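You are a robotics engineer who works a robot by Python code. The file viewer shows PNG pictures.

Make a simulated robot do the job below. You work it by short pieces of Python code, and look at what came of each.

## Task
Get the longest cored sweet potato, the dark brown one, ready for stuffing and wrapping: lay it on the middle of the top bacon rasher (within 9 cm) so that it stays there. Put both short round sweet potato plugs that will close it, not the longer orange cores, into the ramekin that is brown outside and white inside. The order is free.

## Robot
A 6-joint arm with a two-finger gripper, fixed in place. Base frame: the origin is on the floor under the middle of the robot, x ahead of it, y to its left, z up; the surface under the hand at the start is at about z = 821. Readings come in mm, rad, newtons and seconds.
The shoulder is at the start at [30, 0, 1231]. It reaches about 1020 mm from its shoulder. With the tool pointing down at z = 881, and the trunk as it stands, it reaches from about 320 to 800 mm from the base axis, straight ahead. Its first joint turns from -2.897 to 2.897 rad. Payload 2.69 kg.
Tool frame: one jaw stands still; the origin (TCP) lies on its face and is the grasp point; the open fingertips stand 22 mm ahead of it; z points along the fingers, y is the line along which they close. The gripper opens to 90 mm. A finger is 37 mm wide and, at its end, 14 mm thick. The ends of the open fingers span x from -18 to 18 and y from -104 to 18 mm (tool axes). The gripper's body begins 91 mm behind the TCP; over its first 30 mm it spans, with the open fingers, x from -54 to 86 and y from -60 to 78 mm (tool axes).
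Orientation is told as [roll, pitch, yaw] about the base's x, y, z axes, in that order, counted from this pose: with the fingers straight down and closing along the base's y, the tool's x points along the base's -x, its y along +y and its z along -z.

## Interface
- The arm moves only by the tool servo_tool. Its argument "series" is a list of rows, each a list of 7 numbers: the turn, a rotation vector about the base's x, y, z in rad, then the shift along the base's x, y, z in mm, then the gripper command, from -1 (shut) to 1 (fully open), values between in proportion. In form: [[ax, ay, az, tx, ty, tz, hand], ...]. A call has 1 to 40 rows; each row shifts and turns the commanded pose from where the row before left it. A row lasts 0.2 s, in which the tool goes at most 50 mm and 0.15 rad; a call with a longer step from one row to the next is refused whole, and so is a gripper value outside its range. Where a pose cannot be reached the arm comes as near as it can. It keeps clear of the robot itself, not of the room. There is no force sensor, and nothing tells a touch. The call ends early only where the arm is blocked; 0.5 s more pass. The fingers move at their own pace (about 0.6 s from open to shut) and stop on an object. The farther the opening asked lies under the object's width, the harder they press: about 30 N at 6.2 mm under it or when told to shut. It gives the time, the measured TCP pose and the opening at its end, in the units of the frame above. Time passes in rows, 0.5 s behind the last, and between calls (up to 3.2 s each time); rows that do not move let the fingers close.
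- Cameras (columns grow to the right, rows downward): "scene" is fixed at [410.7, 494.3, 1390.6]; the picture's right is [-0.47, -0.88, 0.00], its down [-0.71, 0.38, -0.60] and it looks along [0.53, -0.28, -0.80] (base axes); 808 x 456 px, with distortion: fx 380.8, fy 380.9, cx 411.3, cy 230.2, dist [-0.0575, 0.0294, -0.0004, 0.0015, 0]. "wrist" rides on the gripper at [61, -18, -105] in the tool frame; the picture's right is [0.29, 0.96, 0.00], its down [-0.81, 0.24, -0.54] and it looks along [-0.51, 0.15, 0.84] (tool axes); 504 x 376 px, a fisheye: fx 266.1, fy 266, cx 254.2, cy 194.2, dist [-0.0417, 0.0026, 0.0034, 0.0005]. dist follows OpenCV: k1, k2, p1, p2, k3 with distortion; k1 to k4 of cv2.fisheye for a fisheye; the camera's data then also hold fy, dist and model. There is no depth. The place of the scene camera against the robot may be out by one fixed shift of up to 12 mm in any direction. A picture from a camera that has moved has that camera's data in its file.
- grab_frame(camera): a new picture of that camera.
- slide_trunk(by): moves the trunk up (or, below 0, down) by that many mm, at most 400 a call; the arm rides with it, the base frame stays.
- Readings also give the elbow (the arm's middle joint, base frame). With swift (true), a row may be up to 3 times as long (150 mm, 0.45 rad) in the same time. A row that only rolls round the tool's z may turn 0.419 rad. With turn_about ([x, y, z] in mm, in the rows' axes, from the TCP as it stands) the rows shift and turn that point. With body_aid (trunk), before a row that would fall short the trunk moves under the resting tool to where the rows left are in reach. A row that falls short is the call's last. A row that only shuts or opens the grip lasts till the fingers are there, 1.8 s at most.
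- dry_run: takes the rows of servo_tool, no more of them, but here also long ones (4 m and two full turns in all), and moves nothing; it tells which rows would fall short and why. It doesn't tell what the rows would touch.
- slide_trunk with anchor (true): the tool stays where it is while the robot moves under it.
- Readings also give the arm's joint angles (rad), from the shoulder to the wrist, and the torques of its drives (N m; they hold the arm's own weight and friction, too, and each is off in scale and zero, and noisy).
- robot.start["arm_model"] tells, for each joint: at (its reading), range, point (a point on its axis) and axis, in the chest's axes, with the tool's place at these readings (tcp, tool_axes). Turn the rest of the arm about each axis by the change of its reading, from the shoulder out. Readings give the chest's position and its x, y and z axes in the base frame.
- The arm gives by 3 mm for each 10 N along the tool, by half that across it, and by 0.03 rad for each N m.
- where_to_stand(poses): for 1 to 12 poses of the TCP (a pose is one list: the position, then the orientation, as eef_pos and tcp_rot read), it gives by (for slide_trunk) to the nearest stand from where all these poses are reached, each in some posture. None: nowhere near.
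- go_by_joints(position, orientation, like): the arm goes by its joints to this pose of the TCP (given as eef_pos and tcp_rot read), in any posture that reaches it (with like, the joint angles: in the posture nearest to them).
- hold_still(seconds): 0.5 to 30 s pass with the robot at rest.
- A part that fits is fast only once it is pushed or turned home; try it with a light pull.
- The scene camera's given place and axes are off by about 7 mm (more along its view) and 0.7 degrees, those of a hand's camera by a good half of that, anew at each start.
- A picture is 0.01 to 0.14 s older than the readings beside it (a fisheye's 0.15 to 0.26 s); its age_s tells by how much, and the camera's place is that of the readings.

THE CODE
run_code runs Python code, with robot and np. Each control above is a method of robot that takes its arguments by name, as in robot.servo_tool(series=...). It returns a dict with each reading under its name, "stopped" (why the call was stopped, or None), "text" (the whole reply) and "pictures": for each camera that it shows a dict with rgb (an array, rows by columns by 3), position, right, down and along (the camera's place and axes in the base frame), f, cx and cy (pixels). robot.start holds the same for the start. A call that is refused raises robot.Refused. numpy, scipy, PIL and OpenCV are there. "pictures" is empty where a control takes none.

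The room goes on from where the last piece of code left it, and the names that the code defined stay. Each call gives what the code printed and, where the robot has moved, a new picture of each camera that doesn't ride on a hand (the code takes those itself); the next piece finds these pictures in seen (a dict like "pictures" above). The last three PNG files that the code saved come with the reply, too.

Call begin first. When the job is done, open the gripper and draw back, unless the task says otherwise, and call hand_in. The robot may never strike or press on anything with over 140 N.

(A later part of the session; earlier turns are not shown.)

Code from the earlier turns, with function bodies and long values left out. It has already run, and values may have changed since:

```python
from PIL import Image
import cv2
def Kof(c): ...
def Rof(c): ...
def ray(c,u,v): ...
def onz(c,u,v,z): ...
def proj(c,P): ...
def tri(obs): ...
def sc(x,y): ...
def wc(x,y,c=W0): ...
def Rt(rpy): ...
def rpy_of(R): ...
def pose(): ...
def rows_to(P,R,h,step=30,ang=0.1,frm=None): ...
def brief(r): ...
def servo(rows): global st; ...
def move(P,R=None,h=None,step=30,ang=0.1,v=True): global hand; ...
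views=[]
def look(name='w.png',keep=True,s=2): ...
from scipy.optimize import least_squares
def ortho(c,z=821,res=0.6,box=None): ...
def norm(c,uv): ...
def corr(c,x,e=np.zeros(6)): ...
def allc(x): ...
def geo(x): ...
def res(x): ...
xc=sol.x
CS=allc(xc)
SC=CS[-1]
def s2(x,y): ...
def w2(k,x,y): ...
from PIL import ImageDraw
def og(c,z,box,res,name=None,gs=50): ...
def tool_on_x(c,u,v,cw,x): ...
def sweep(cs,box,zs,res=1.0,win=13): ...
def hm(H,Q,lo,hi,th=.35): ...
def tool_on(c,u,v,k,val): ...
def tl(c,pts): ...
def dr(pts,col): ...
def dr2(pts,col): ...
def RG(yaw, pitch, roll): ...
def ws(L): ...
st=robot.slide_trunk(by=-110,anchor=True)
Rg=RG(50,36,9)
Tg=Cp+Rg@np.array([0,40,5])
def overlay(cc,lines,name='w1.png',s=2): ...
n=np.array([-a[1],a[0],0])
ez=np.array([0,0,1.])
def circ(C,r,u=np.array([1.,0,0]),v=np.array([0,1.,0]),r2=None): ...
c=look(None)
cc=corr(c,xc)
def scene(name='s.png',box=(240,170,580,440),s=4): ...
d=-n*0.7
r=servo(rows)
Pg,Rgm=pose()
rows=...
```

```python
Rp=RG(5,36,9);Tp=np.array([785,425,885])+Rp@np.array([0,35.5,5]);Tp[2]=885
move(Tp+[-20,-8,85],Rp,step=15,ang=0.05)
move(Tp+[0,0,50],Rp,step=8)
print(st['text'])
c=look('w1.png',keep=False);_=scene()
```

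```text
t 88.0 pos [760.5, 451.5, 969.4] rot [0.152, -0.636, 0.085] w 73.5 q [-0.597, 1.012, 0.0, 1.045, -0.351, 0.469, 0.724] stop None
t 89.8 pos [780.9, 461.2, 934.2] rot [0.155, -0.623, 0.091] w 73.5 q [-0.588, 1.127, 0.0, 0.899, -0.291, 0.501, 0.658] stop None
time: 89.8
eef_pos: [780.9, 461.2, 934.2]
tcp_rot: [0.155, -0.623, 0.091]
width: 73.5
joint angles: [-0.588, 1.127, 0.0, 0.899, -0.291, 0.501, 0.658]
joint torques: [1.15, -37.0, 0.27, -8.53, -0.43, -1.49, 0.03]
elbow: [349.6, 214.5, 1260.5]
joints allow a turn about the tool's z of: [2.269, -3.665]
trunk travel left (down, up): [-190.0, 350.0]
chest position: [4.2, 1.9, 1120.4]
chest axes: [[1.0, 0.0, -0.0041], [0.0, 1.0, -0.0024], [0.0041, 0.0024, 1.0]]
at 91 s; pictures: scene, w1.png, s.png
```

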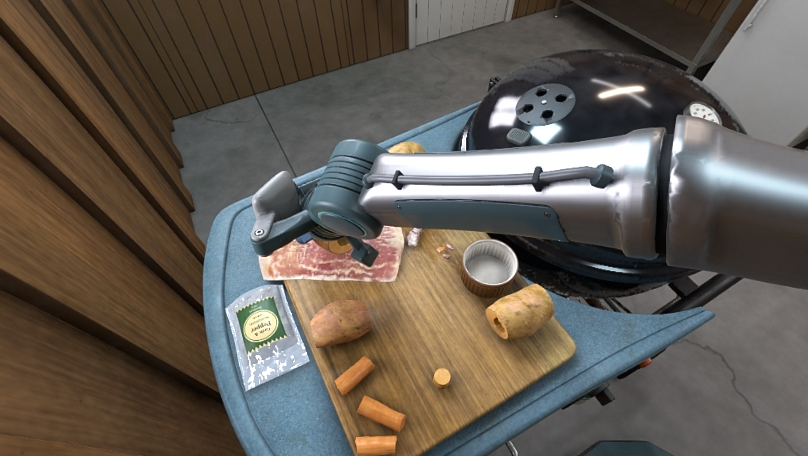

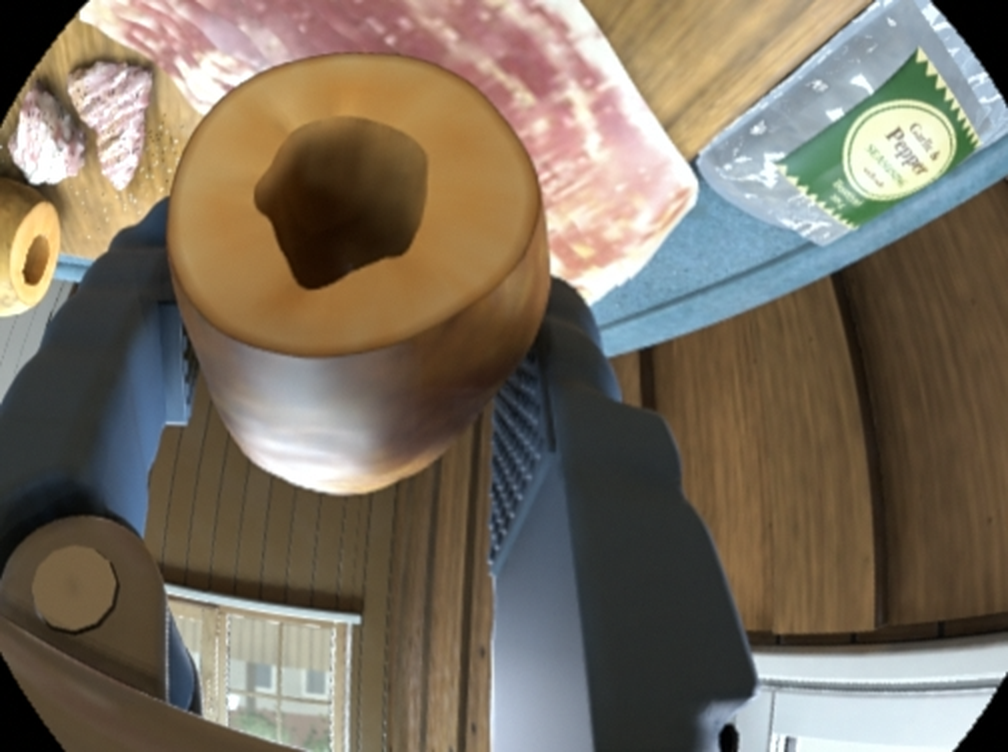

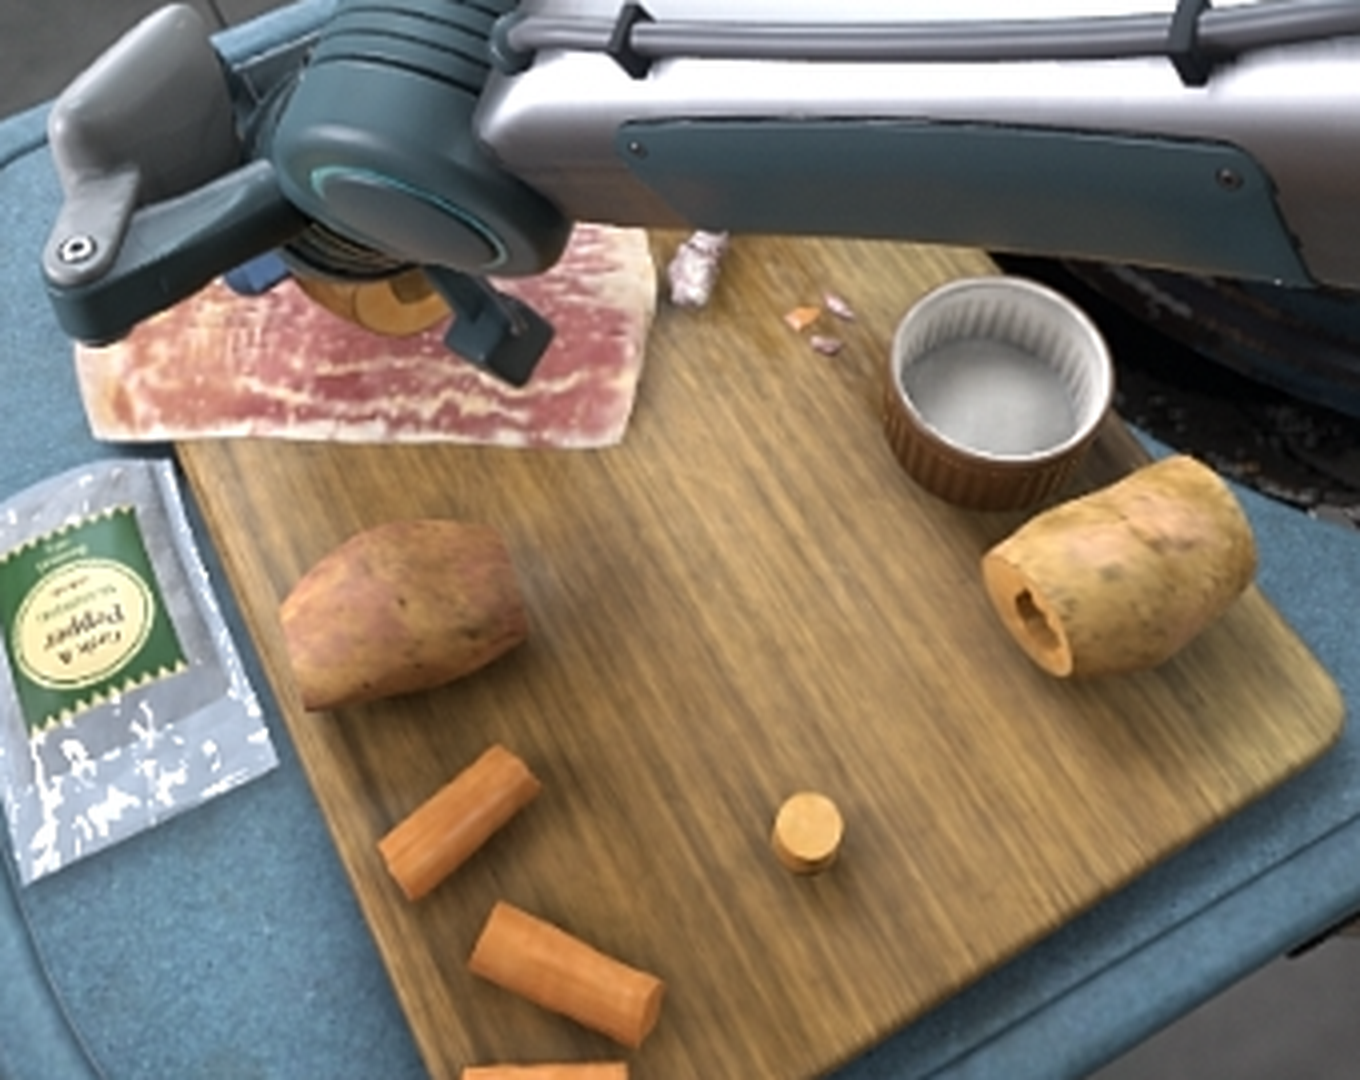

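```python
for dz in (20,7,3,0):
    move(Tp+[0,0,dz],Rp,step=5 if dz>5 else 2);print(st['joint torques'])
c=look('w1.png',keep=False);_=scene()
```

```text
t 95.9 pos [780.8, 461.0, 906.2] rot [0.155, -0.625, 0.091] w 73.5 q [-0.586, 1.169, 0.0, 0.895, -0.312, 0.463, 0.681] stop None
[1.11, -36.4, 0.33, -9.34, -0.42, -1.44, -0.05]
t 97.1 pos [781.6, 461.3, 891.1] rot [0.161, -0.633, 0.078] w 73.5 q [-0.588, 1.187, 0.0, 0.906, -0.351, 0.429, 0.73] stop None
[1.59, -37.1, -0.02, -8.82, -0.57, -1.34, -0.09]
t 97.9 pos [782.4, 460.1, 888.2] rot [0.158, -0.63, 0.09] w 73.5 q [-0.586, 1.194, 0.0, 0.894, -0.332, 0.438, 0.7] stop None
[2.18, -36.96, 1.04, -8.78, -0.42, -1.32, -0.07]
t 98.6 pos [782.4, 462.0, 886.3] rot [0.156, -0.63, 0.091] w 73.5 q [-0.588, 1.201, 0.0, 0.888, -0.337, 0.438, 0.705] stop None
[0.31, -36.67, 0.24, -8.59, -0.26, -1.45, -0.02]
at 100 s; pictures: scene, w1.png, s.png
```

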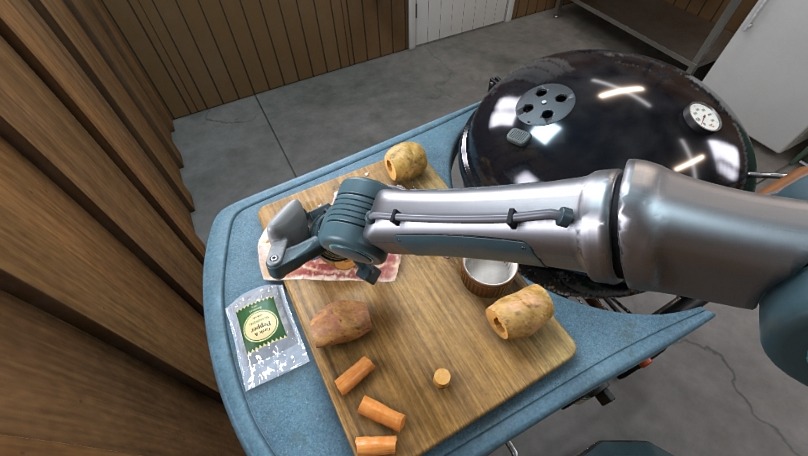

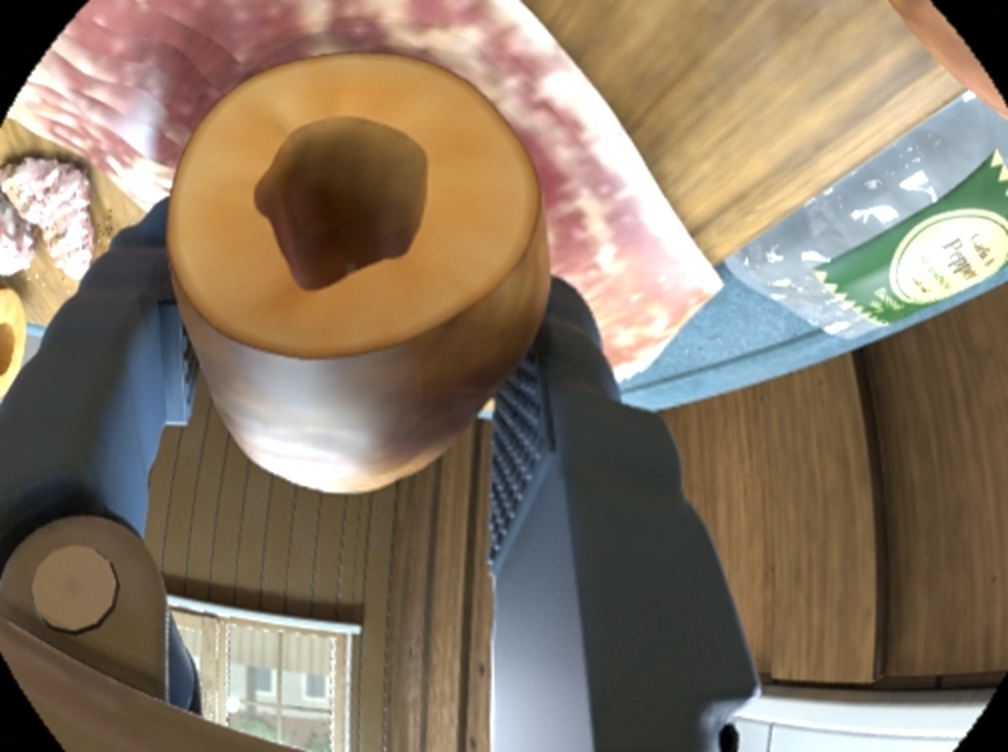

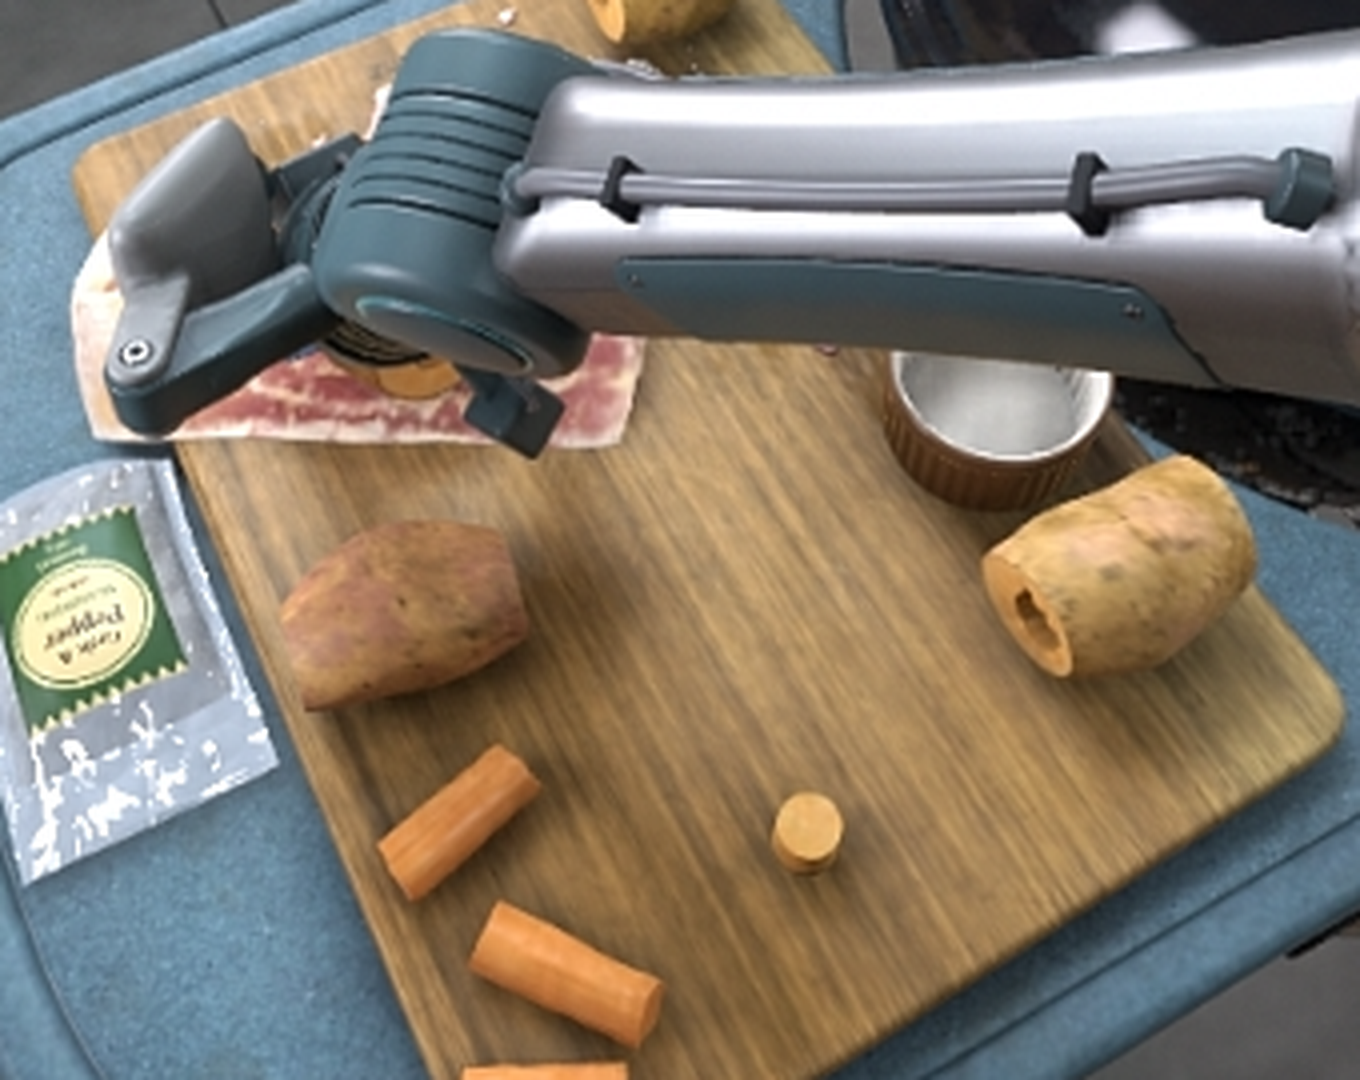

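```python
for k in range(3):
    r=servo([[0,0,0,0,0,-1.5,-1]]);brief(r);print(r['joint torques'])
    if r['joint torques'][5]>-1.0 or r['joint torques'][3]>-7.5: break
c=look('w1.png',keep=False)
```

```text
t 103.7 pos [780.9, 461.1, 884.9] rot [0.152, -0.63, 0.096] w 73.5 q [-0.588, 1.203, 0.0, 0.888, -0.342, 0.438, 0.71] stop None
[0.69, -33.71, 0.36, -7.69, -0.27, -1.01, 0.09]
t 104.3 pos [781.6, 460.8, 884.0] rot [0.151, -0.628, 0.094] w 73.5 q [-0.588, 1.206, 0.0, 0.883, -0.344, 0.44, 0.71] stop None
[1.13, -32.18, 0.62, -6.55, -0.43, -1.0, 0.06]
at 105 s; pictures: scene, w1.png
```

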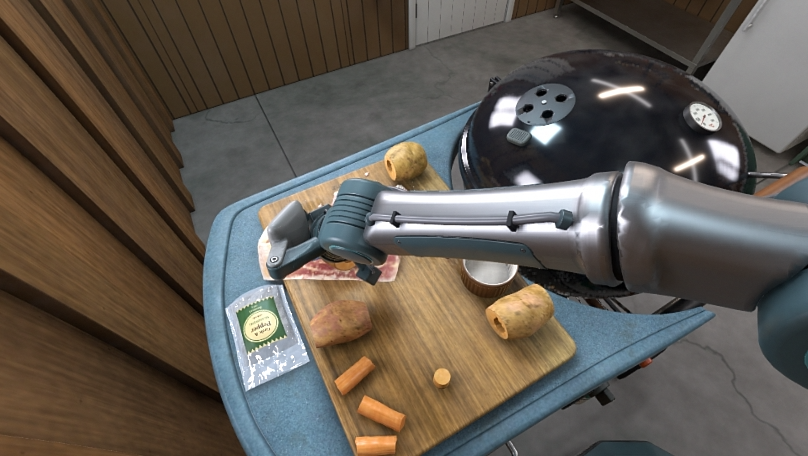

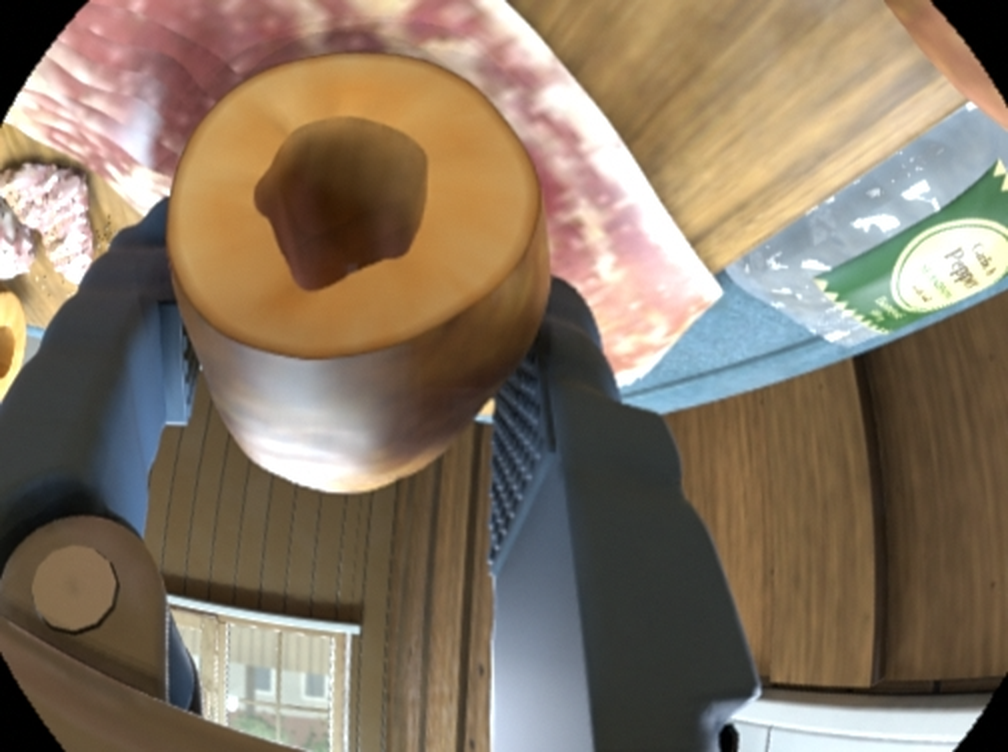

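```python
ny=Rp[:,1].copy();ny[2]=0;ny/=np.linalg.norm(ny)
r=servo([[0,0,0,0,0,0,h] for h in (0.5,0.58,0.65,0.72,0.8)]+[[0,0,0,float(ny[0]*1.5),float(ny[1]*1.5),0.3,h] for h in (0.88,0.95,1,1)]);hand=1;brief(r)
c=look('w1.png',keep=False)
st=robot.hold_still(seconds=2)
c=look('w2.png',keep=False)
```

```text
t 110.7 pos [781.5, 467.2, 883.1] rot [0.158, -0.619, 0.087] w 88.0 q [-0.595, 1.22, 0.0, 0.853, -0.326, 0.464, 0.705] stop None
at 114 s; pictures: scene, w1.png, w2.png
```

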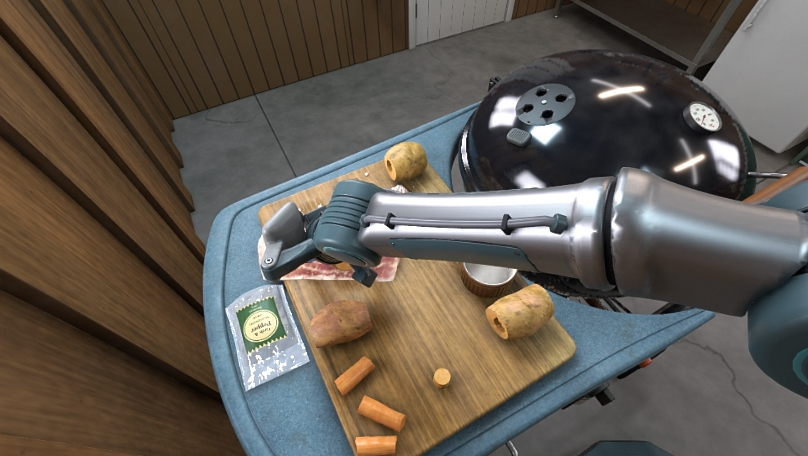

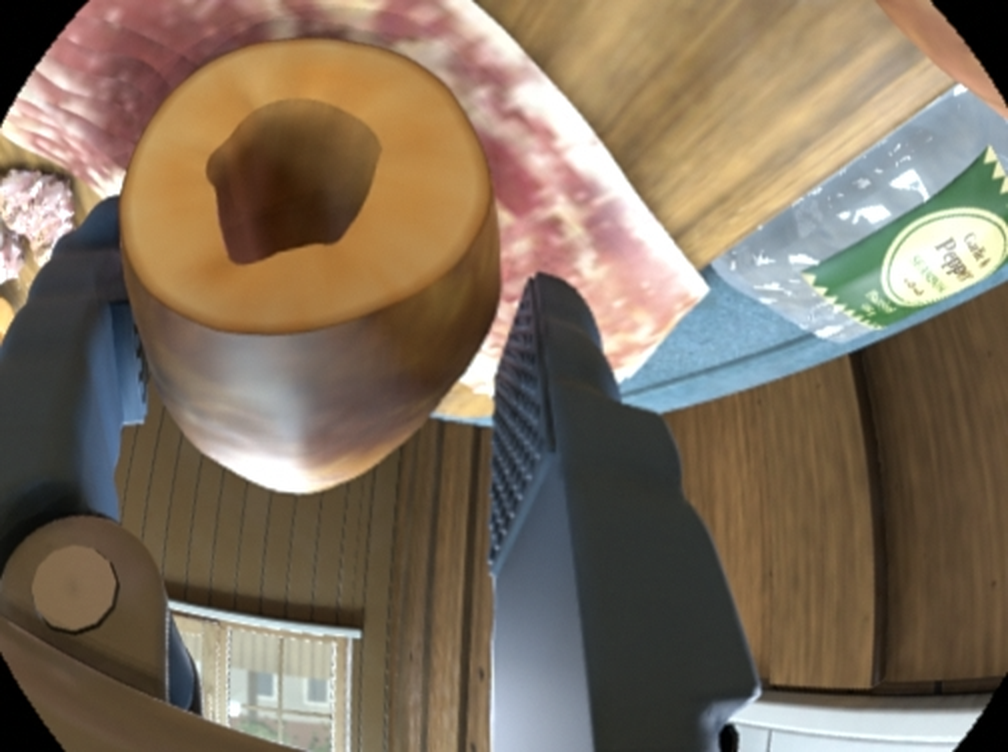

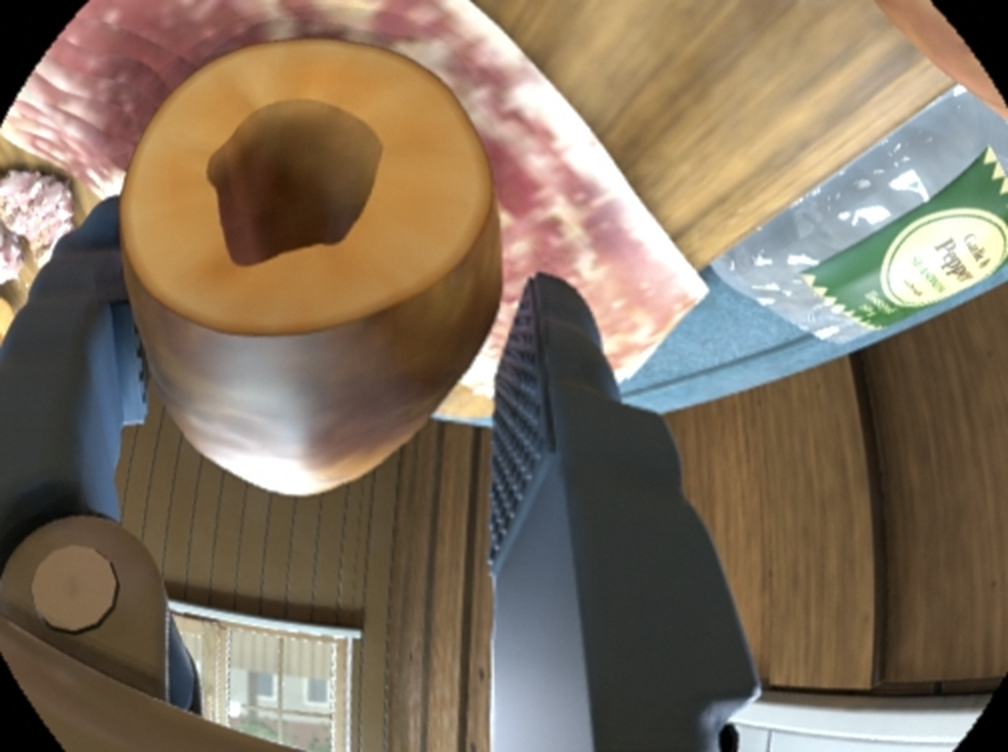

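```python
cA=c
r=servo([[0,0,0,float(-ny[0]*1.2),float(-ny[1]*1.2),1.0,1]]*4);brief(r)
st=robot.hold_still(seconds=1.5);brief(st)
c=look('w1.png',keep=False)
```

```text
t 118.6 pos [781.9, 461.3, 886.2] rot [0.158, -0.619, 0.086] w 88.0 q [-0.588, 1.204, 0.0, 0.876, -0.321, 0.454, 0.696] stop None
t 120.2 pos [781.9, 461.5, 886.1] rot [0.158, -0.619, 0.086] w 88.0 q [-0.588, 1.204, 0.0, 0.874, -0.321, 0.454, 0.696] stop None
at 121 s; pictures: scene, w1.png
```

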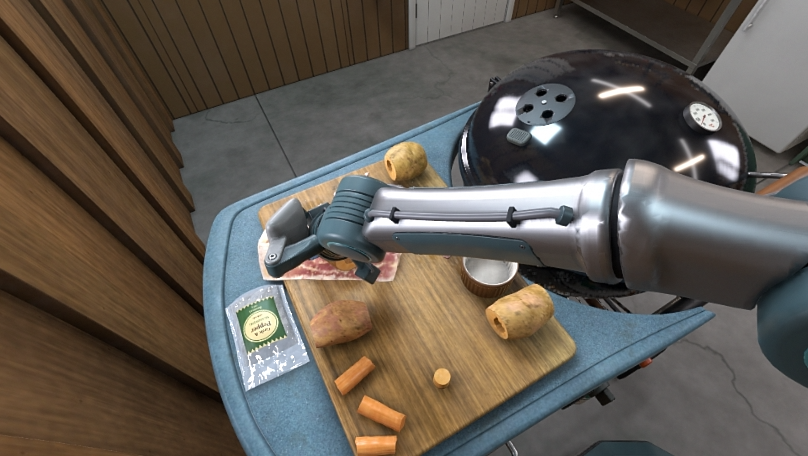

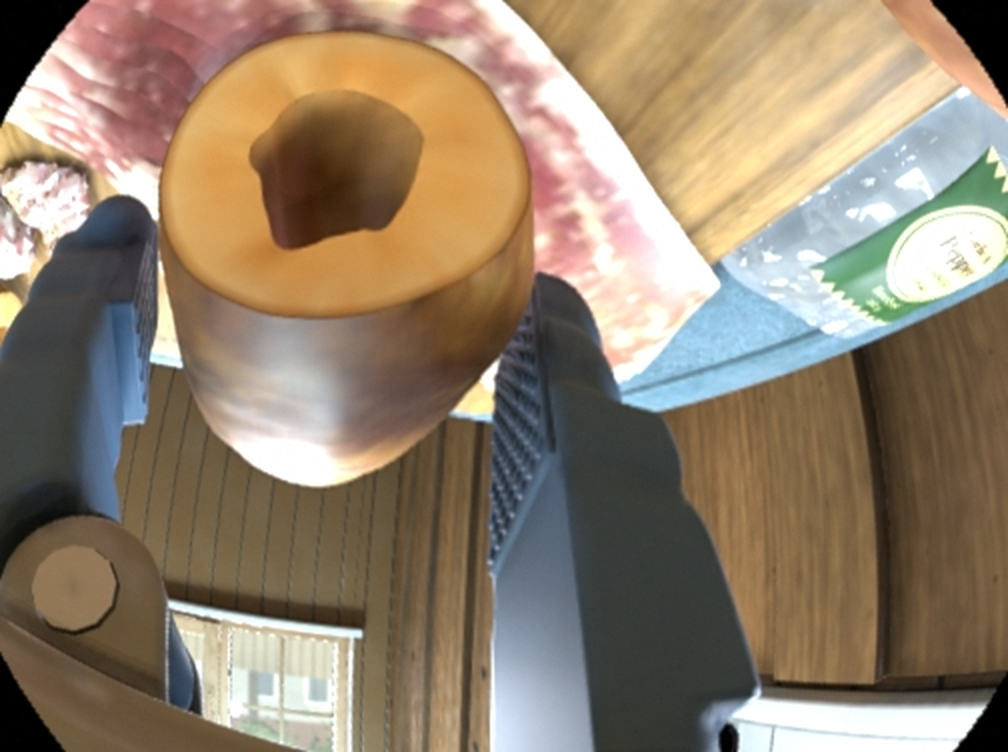

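```python
p0,_=pose()
move(p0+ny*2+[0,0,6],Rp,step=3)
move(p0+ny*2+[0,0,45],Rp,step=6)
move(p0+[-30,-10,110],Rp,step=15)
move([650,340,1030],RG(0,10,0),step=20,ang=0.06)
c=look('w1.png');sc_=scene()
```

```text
t 125.2 pos [782.3, 465.2, 892.1] rot [0.159, -0.63, 0.086] w 88.0 q [-0.592, 1.196, 0.0, 0.883, -0.339, 0.449, 0.714] stop None
t 127.1 pos [780.3, 461.8, 932.2] rot [0.161, -0.63, 0.086] w 88.0 q [-0.59, 1.129, 0.0, 0.906, -0.309, 0.487, 0.681] stop None
t 128.7 pos [751.2, 451.5, 997.8] rot [0.152, -0.628, 0.089] w 88.0 q [-0.602, 0.96, 0.0, 1.073, -0.325, 0.499, 0.7] stop None
t 131.2 pos [651.6, 338.7, 1030.8] rot [-0.001, -0.175, 0.003] w 88.0 q [-0.531, 0.766, 0.0, 1.229, -0.105, 0.993, 0.578] stop None
at 132 s; pictures: scene, w1.png, s.png
```

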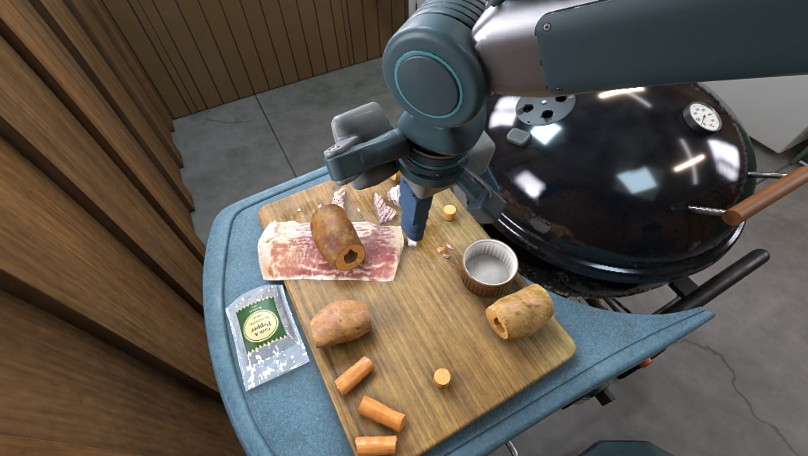

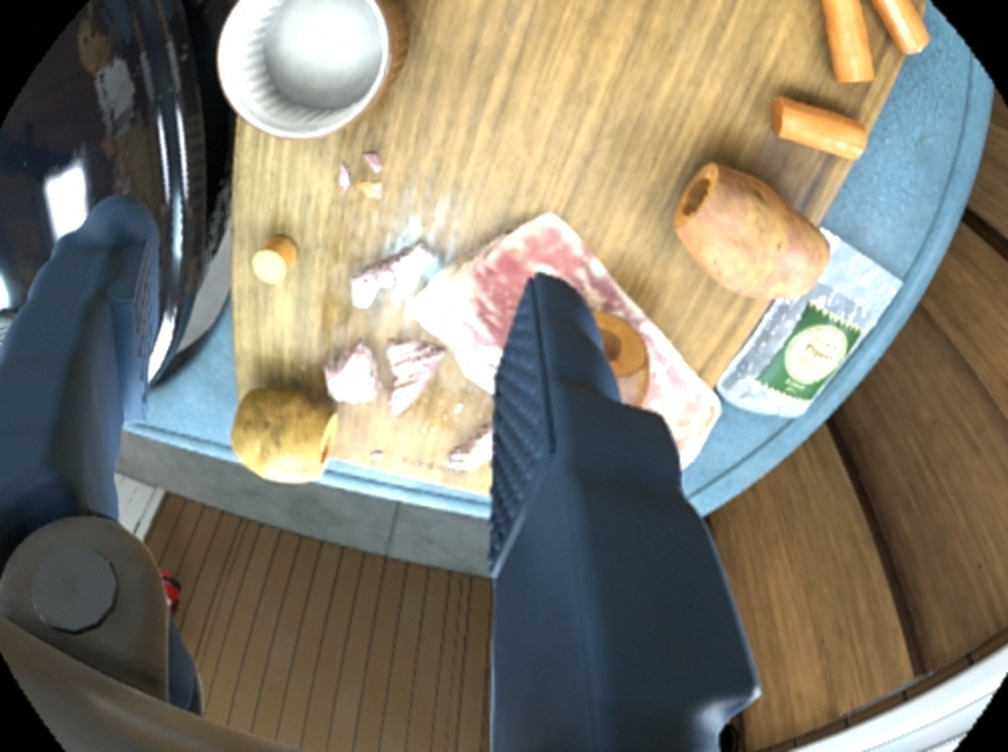

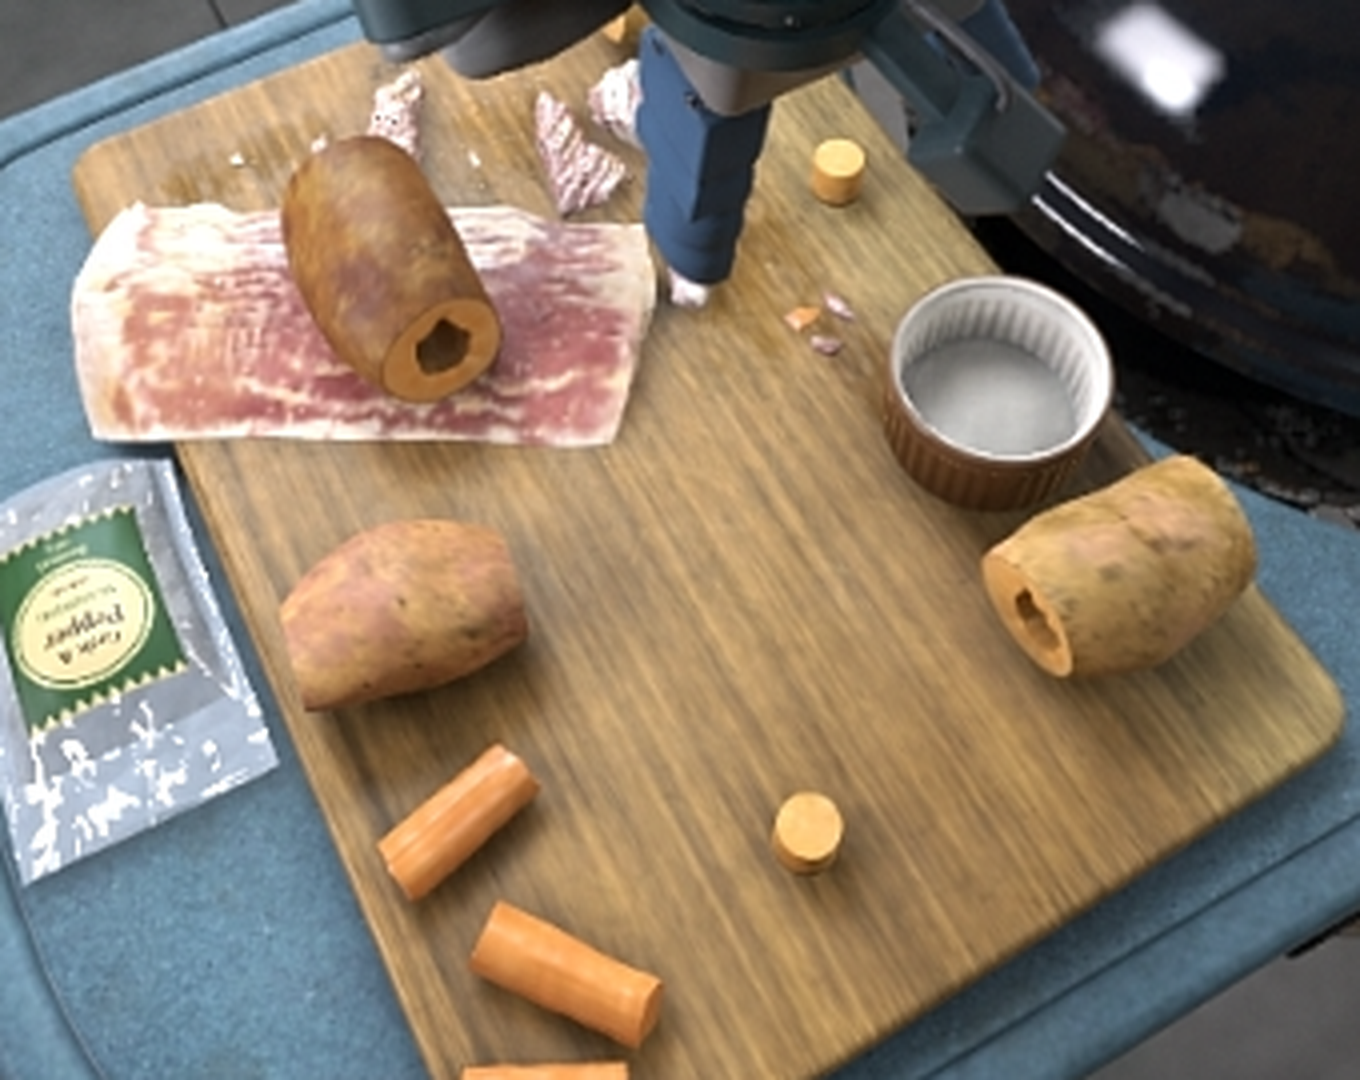

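```python
def rimpts(c,C,R):
    g=cv2.GaussianBlur(c['rgb'].astype(np.float32)[...,2],(0,0),0.6);out=[]
    for t in np.linspace(0,2*np.pi,72,endpoint=False):
        rr=np.arange(R-7,R+7,.1);uv=proj(c,np.array(C)+rr[:,None]*[np.cos(t),np.sin(t),0]).astype(np.float32)
        if uv[:,1].min()<2: continue
        v=cv2.remap(g,uv[:,0][None],uv[:,1][None],cv2.INTER_LINEAR)[0];dv=v[:-10]-v[10:];k=dv.argmax()
        if dv[k]>25: out.append(uv[k+5])
    return out
cs=[CS[0],CS[3],CS[4],CS[5],CS[7],SC,corr(views[-1],xc)]
obs=[(c_,q) for c_ in cs for q in rimpts(c_,[620,226,889],43)]
rs=[ray(c_,*q) for c_,q in obs];O=np.array([r_[0] for r_ in rs]);D=np.array([r_[1] for r_ in rs])
def f(k):
    Pq=O+D*((k[2]-O[:,2])/D[:,2])[:,None];return np.hypot(Pq[:,0]-k[0],Pq[:,1]-k[1])-k[3]
s_=least_squares(f,[620,226,889,43],loss='cauchy',f_scale=.4);print(s_.x,np.median(abs(s_.fun)),len(obs));RM=s_.x
def zoom(c_,lines,name,C,half=60,s=8):
    u,v=proj(c_,C)[0].astype(int);im=Image.fromarray(c_['rgb']).crop((u-half,v-half,u+half,v+half)).resize((2*half*s,2*half*s),Image.LANCZOS);d=ImageDraw.Draw(im)
    for L,col in lines: d.line([tuple(q) for q in (proj(c_,L)+.5-[u-half,v-half])*s],fill=col,width=1)
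    im.save(name)
L=[(circ(RM[:3],RM[3]),(255,0,0)),(circ(RM[:3],RM[3]-3),(255,0,0)),(circ([RM[0],RM[1],849],36),(0,255,0))]
zoom(CS[4],L,'z1.png',RM[:3],60,7);zoom(SC,L,'z2.png',RM[:3],45,9)
RA=RG(0,0,9);PA=np.array([509.5,380.2,852])
TA=np.array([509.5,380.2+11.5+5,864.5])
move(TA+[0,0,100],RA,h=0.0,step=25)
move(TA+[0,0,45],RA,step=12)
c=look(None);cc=corr(c,xc)
overlay(cc,[(circ([509.5,380.2,863],11.5),(255,0,0)),(circ([509.5,380.2,842],11.5),(0,255,0))])
```

```text
[619.773 225.564 890.177  43.326] 0.36604629104590103 354
t 137.6 pos [508.6, 398.6, 961.7] rot [0.155, -0.004, -0.007] w 44.3 q [-0.648, 0.675, 0.0, 1.602, 0.171, 0.77, 0.536] stop None
t 140.2 pos [509.5, 397.9, 910.2] rot [0.158, -0.002, 0.004] w 44.3 q [-0.646, 0.752, 0.0, 1.62, 0.201, 0.679, 0.49] stop None
at 141 s; pictures: scene, z1.png, z2.png, w1.png
```

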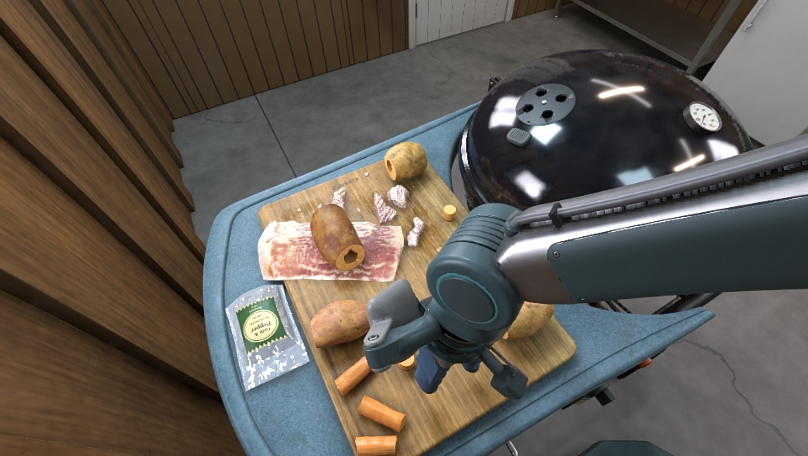

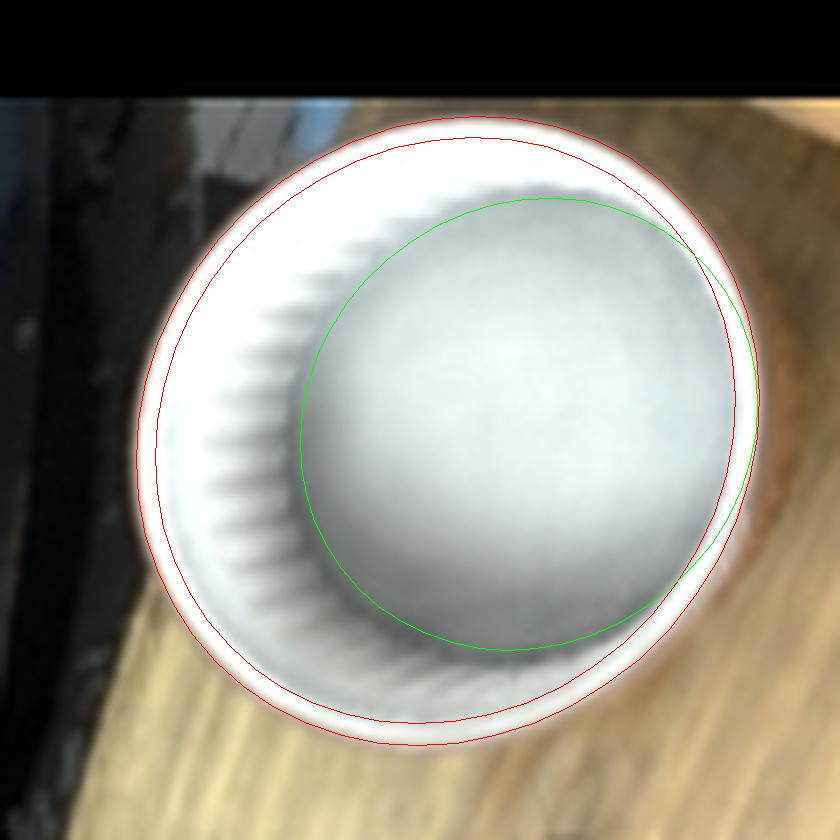

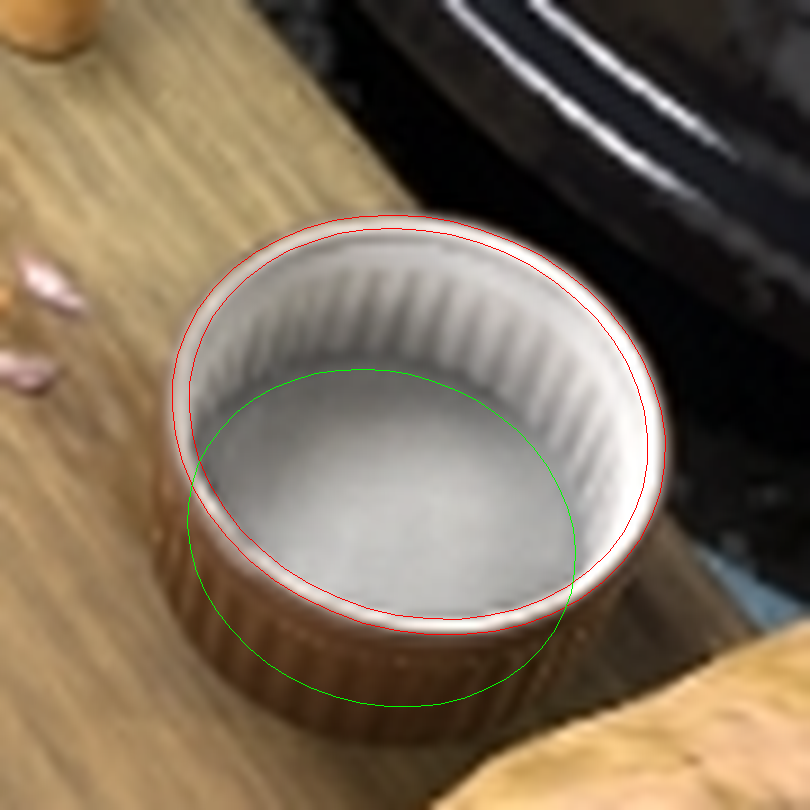

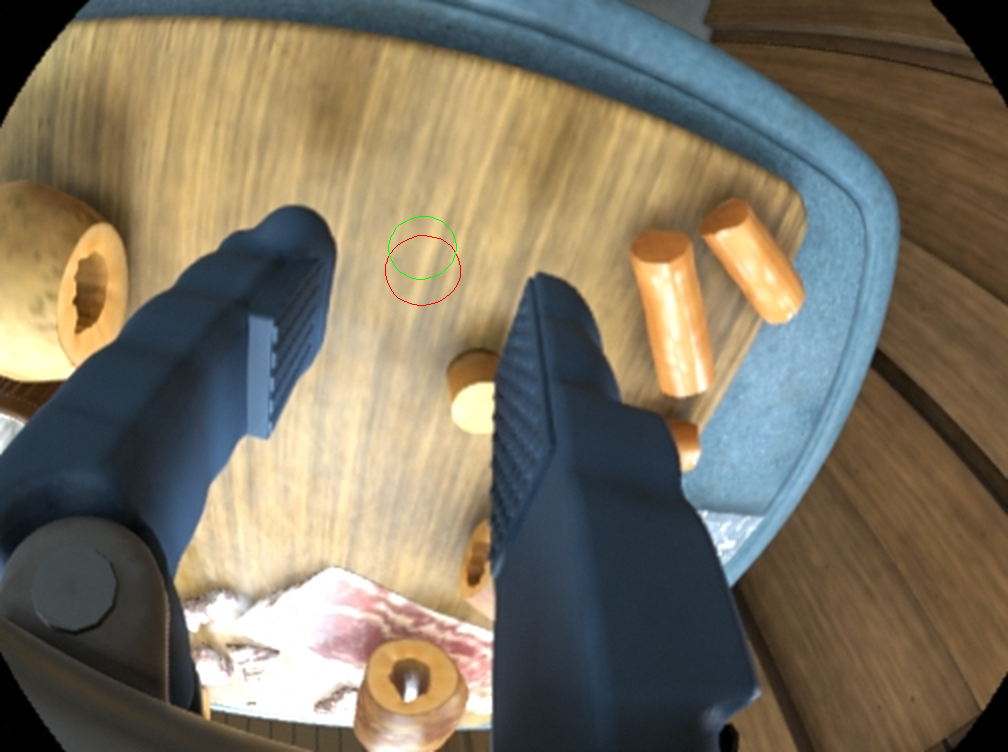

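```python
c1=cc
print(onz(c1,(485+.5)/2-.5,(408+.5)/2-.5,863),onz(SC,407,361,863))
move([545,425,950],RA,step=12)
c=look('w1.png');c2=corr(c,xc);sc_=scene()
```

```text
[555.709 413.511 863.   ] [551.185 412.457 863.   ]
t 145.4 pos [542.6, 424.1, 949.8] rot [0.157, -0.002, 0.002] w 44.3 q [-0.646, 0.784, 0.0, 1.429, 0.169, 0.836, 0.534] stop None
at 147 s; pictures: scene, w1.png, s.png
```

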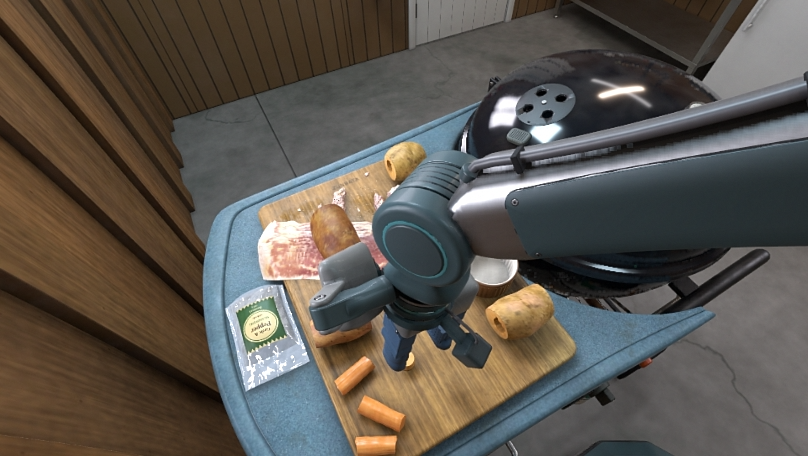

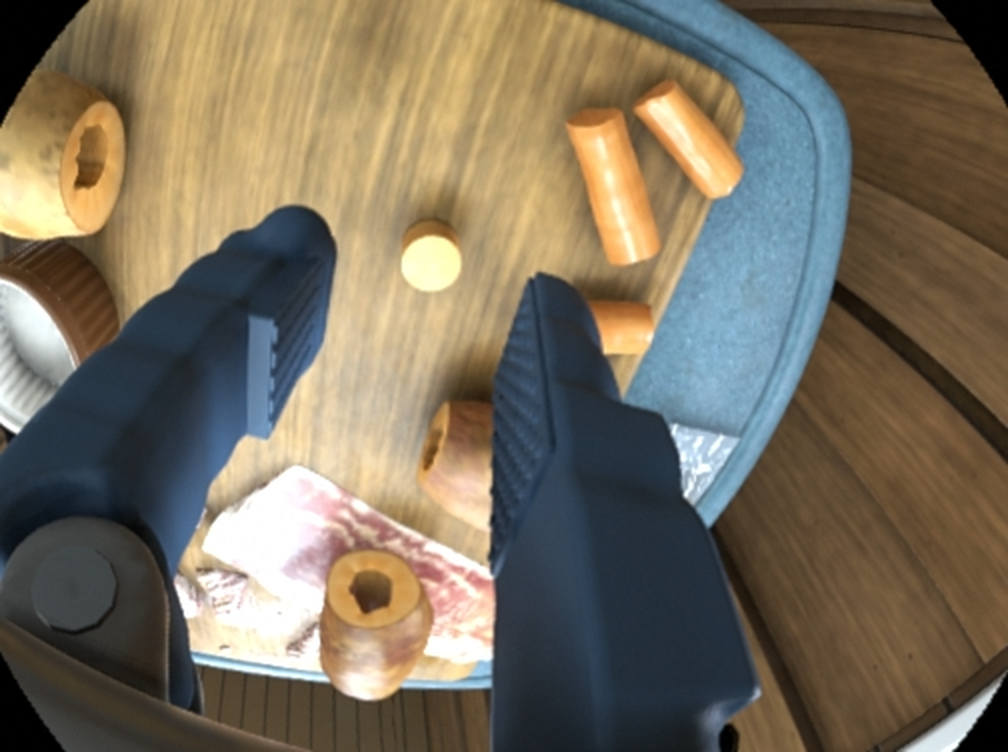

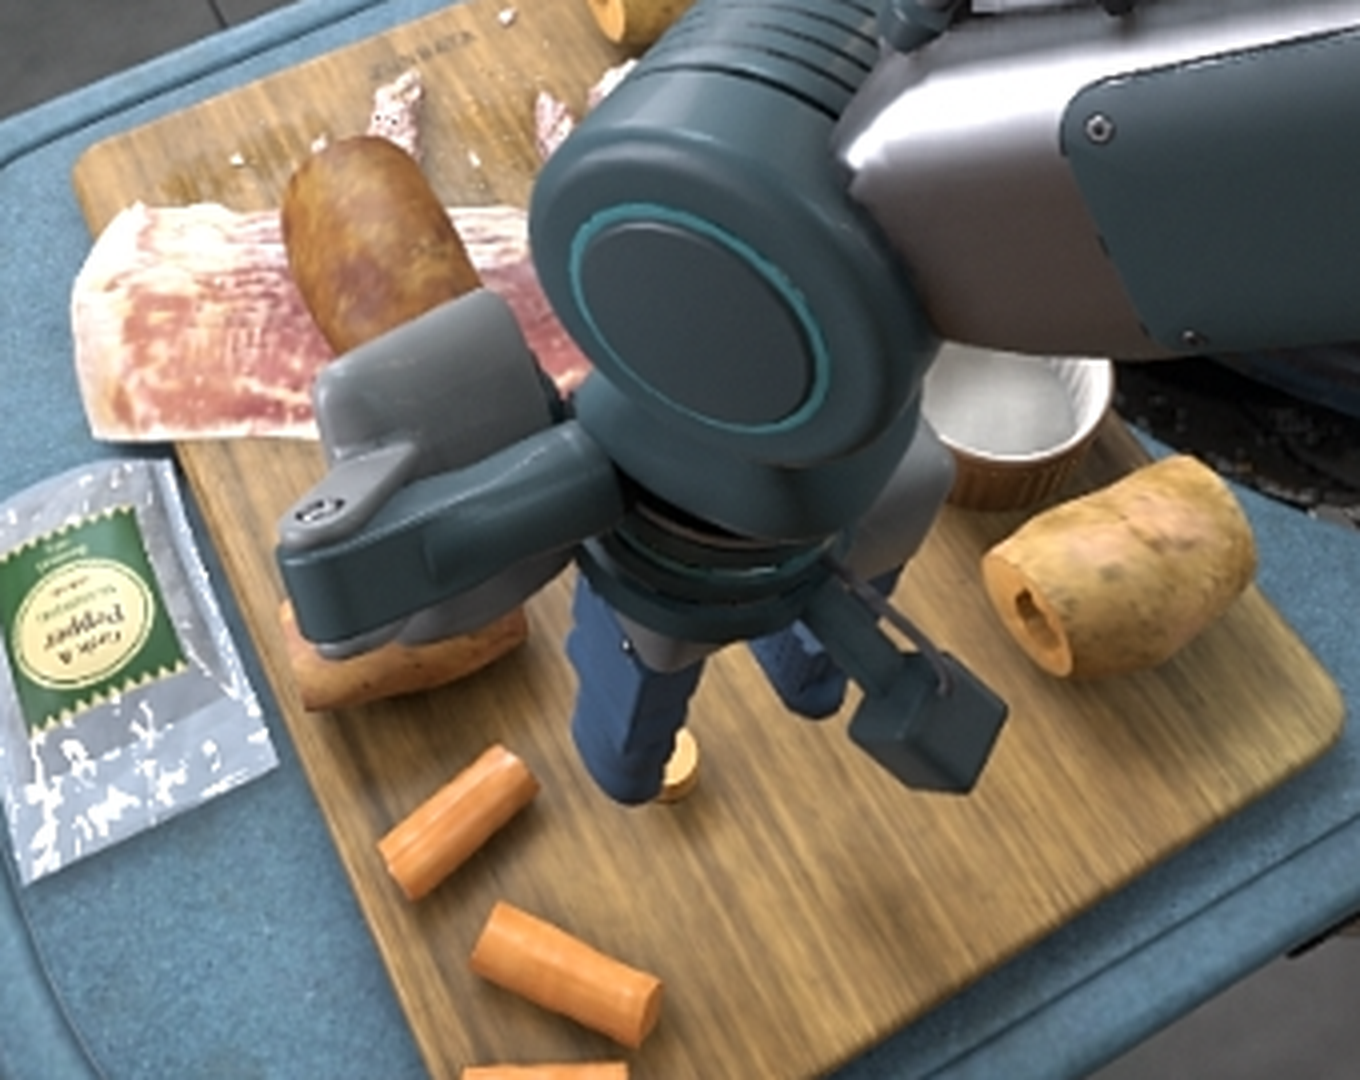

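```python
pa=onz(c2,(432+.5)/2-.5,(264+.5)/2-.5,863);print(pa)
RA=RG(40,0,9)
def plugT(p_,R_,gap=4,z=864.5):
    y=R_[:,1].copy();y[2]=0;y/=np.linalg.norm(y)
    return np.array([p_[0],p_[1],z])+y*(11.5+gap)
TA=plugT(pa,RA)
move(TA+[0,0,70],RA,step=12,ang=0.08)
move(TA+[0,0,35],RA,step=10)
c=look(None);cc=corr(c,xc)
overlay(cc,[(circ(pa,11.5),(255,0,0)),(circ([pa[0],pa[1],842],11.5),(0,255,0))])
```

```text
[555.89  412.917 863.   ]
t 152.2 pos [548.2, 424.8, 935.4] rot [0.158, 0.005, 0.701] w 44.3 q [-0.63, 0.874, 0.0, 1.295, 0.188, 0.993, -0.175] stop None
t 153.5 pos [546.8, 424.3, 899.8] rot [0.16, 0.006, 0.698] w 44.3 q [-0.632, 0.92, 0.0, 1.311, 0.197, 0.934, -0.185] stop None
at 154 s; pictures: scene, w1.png
```

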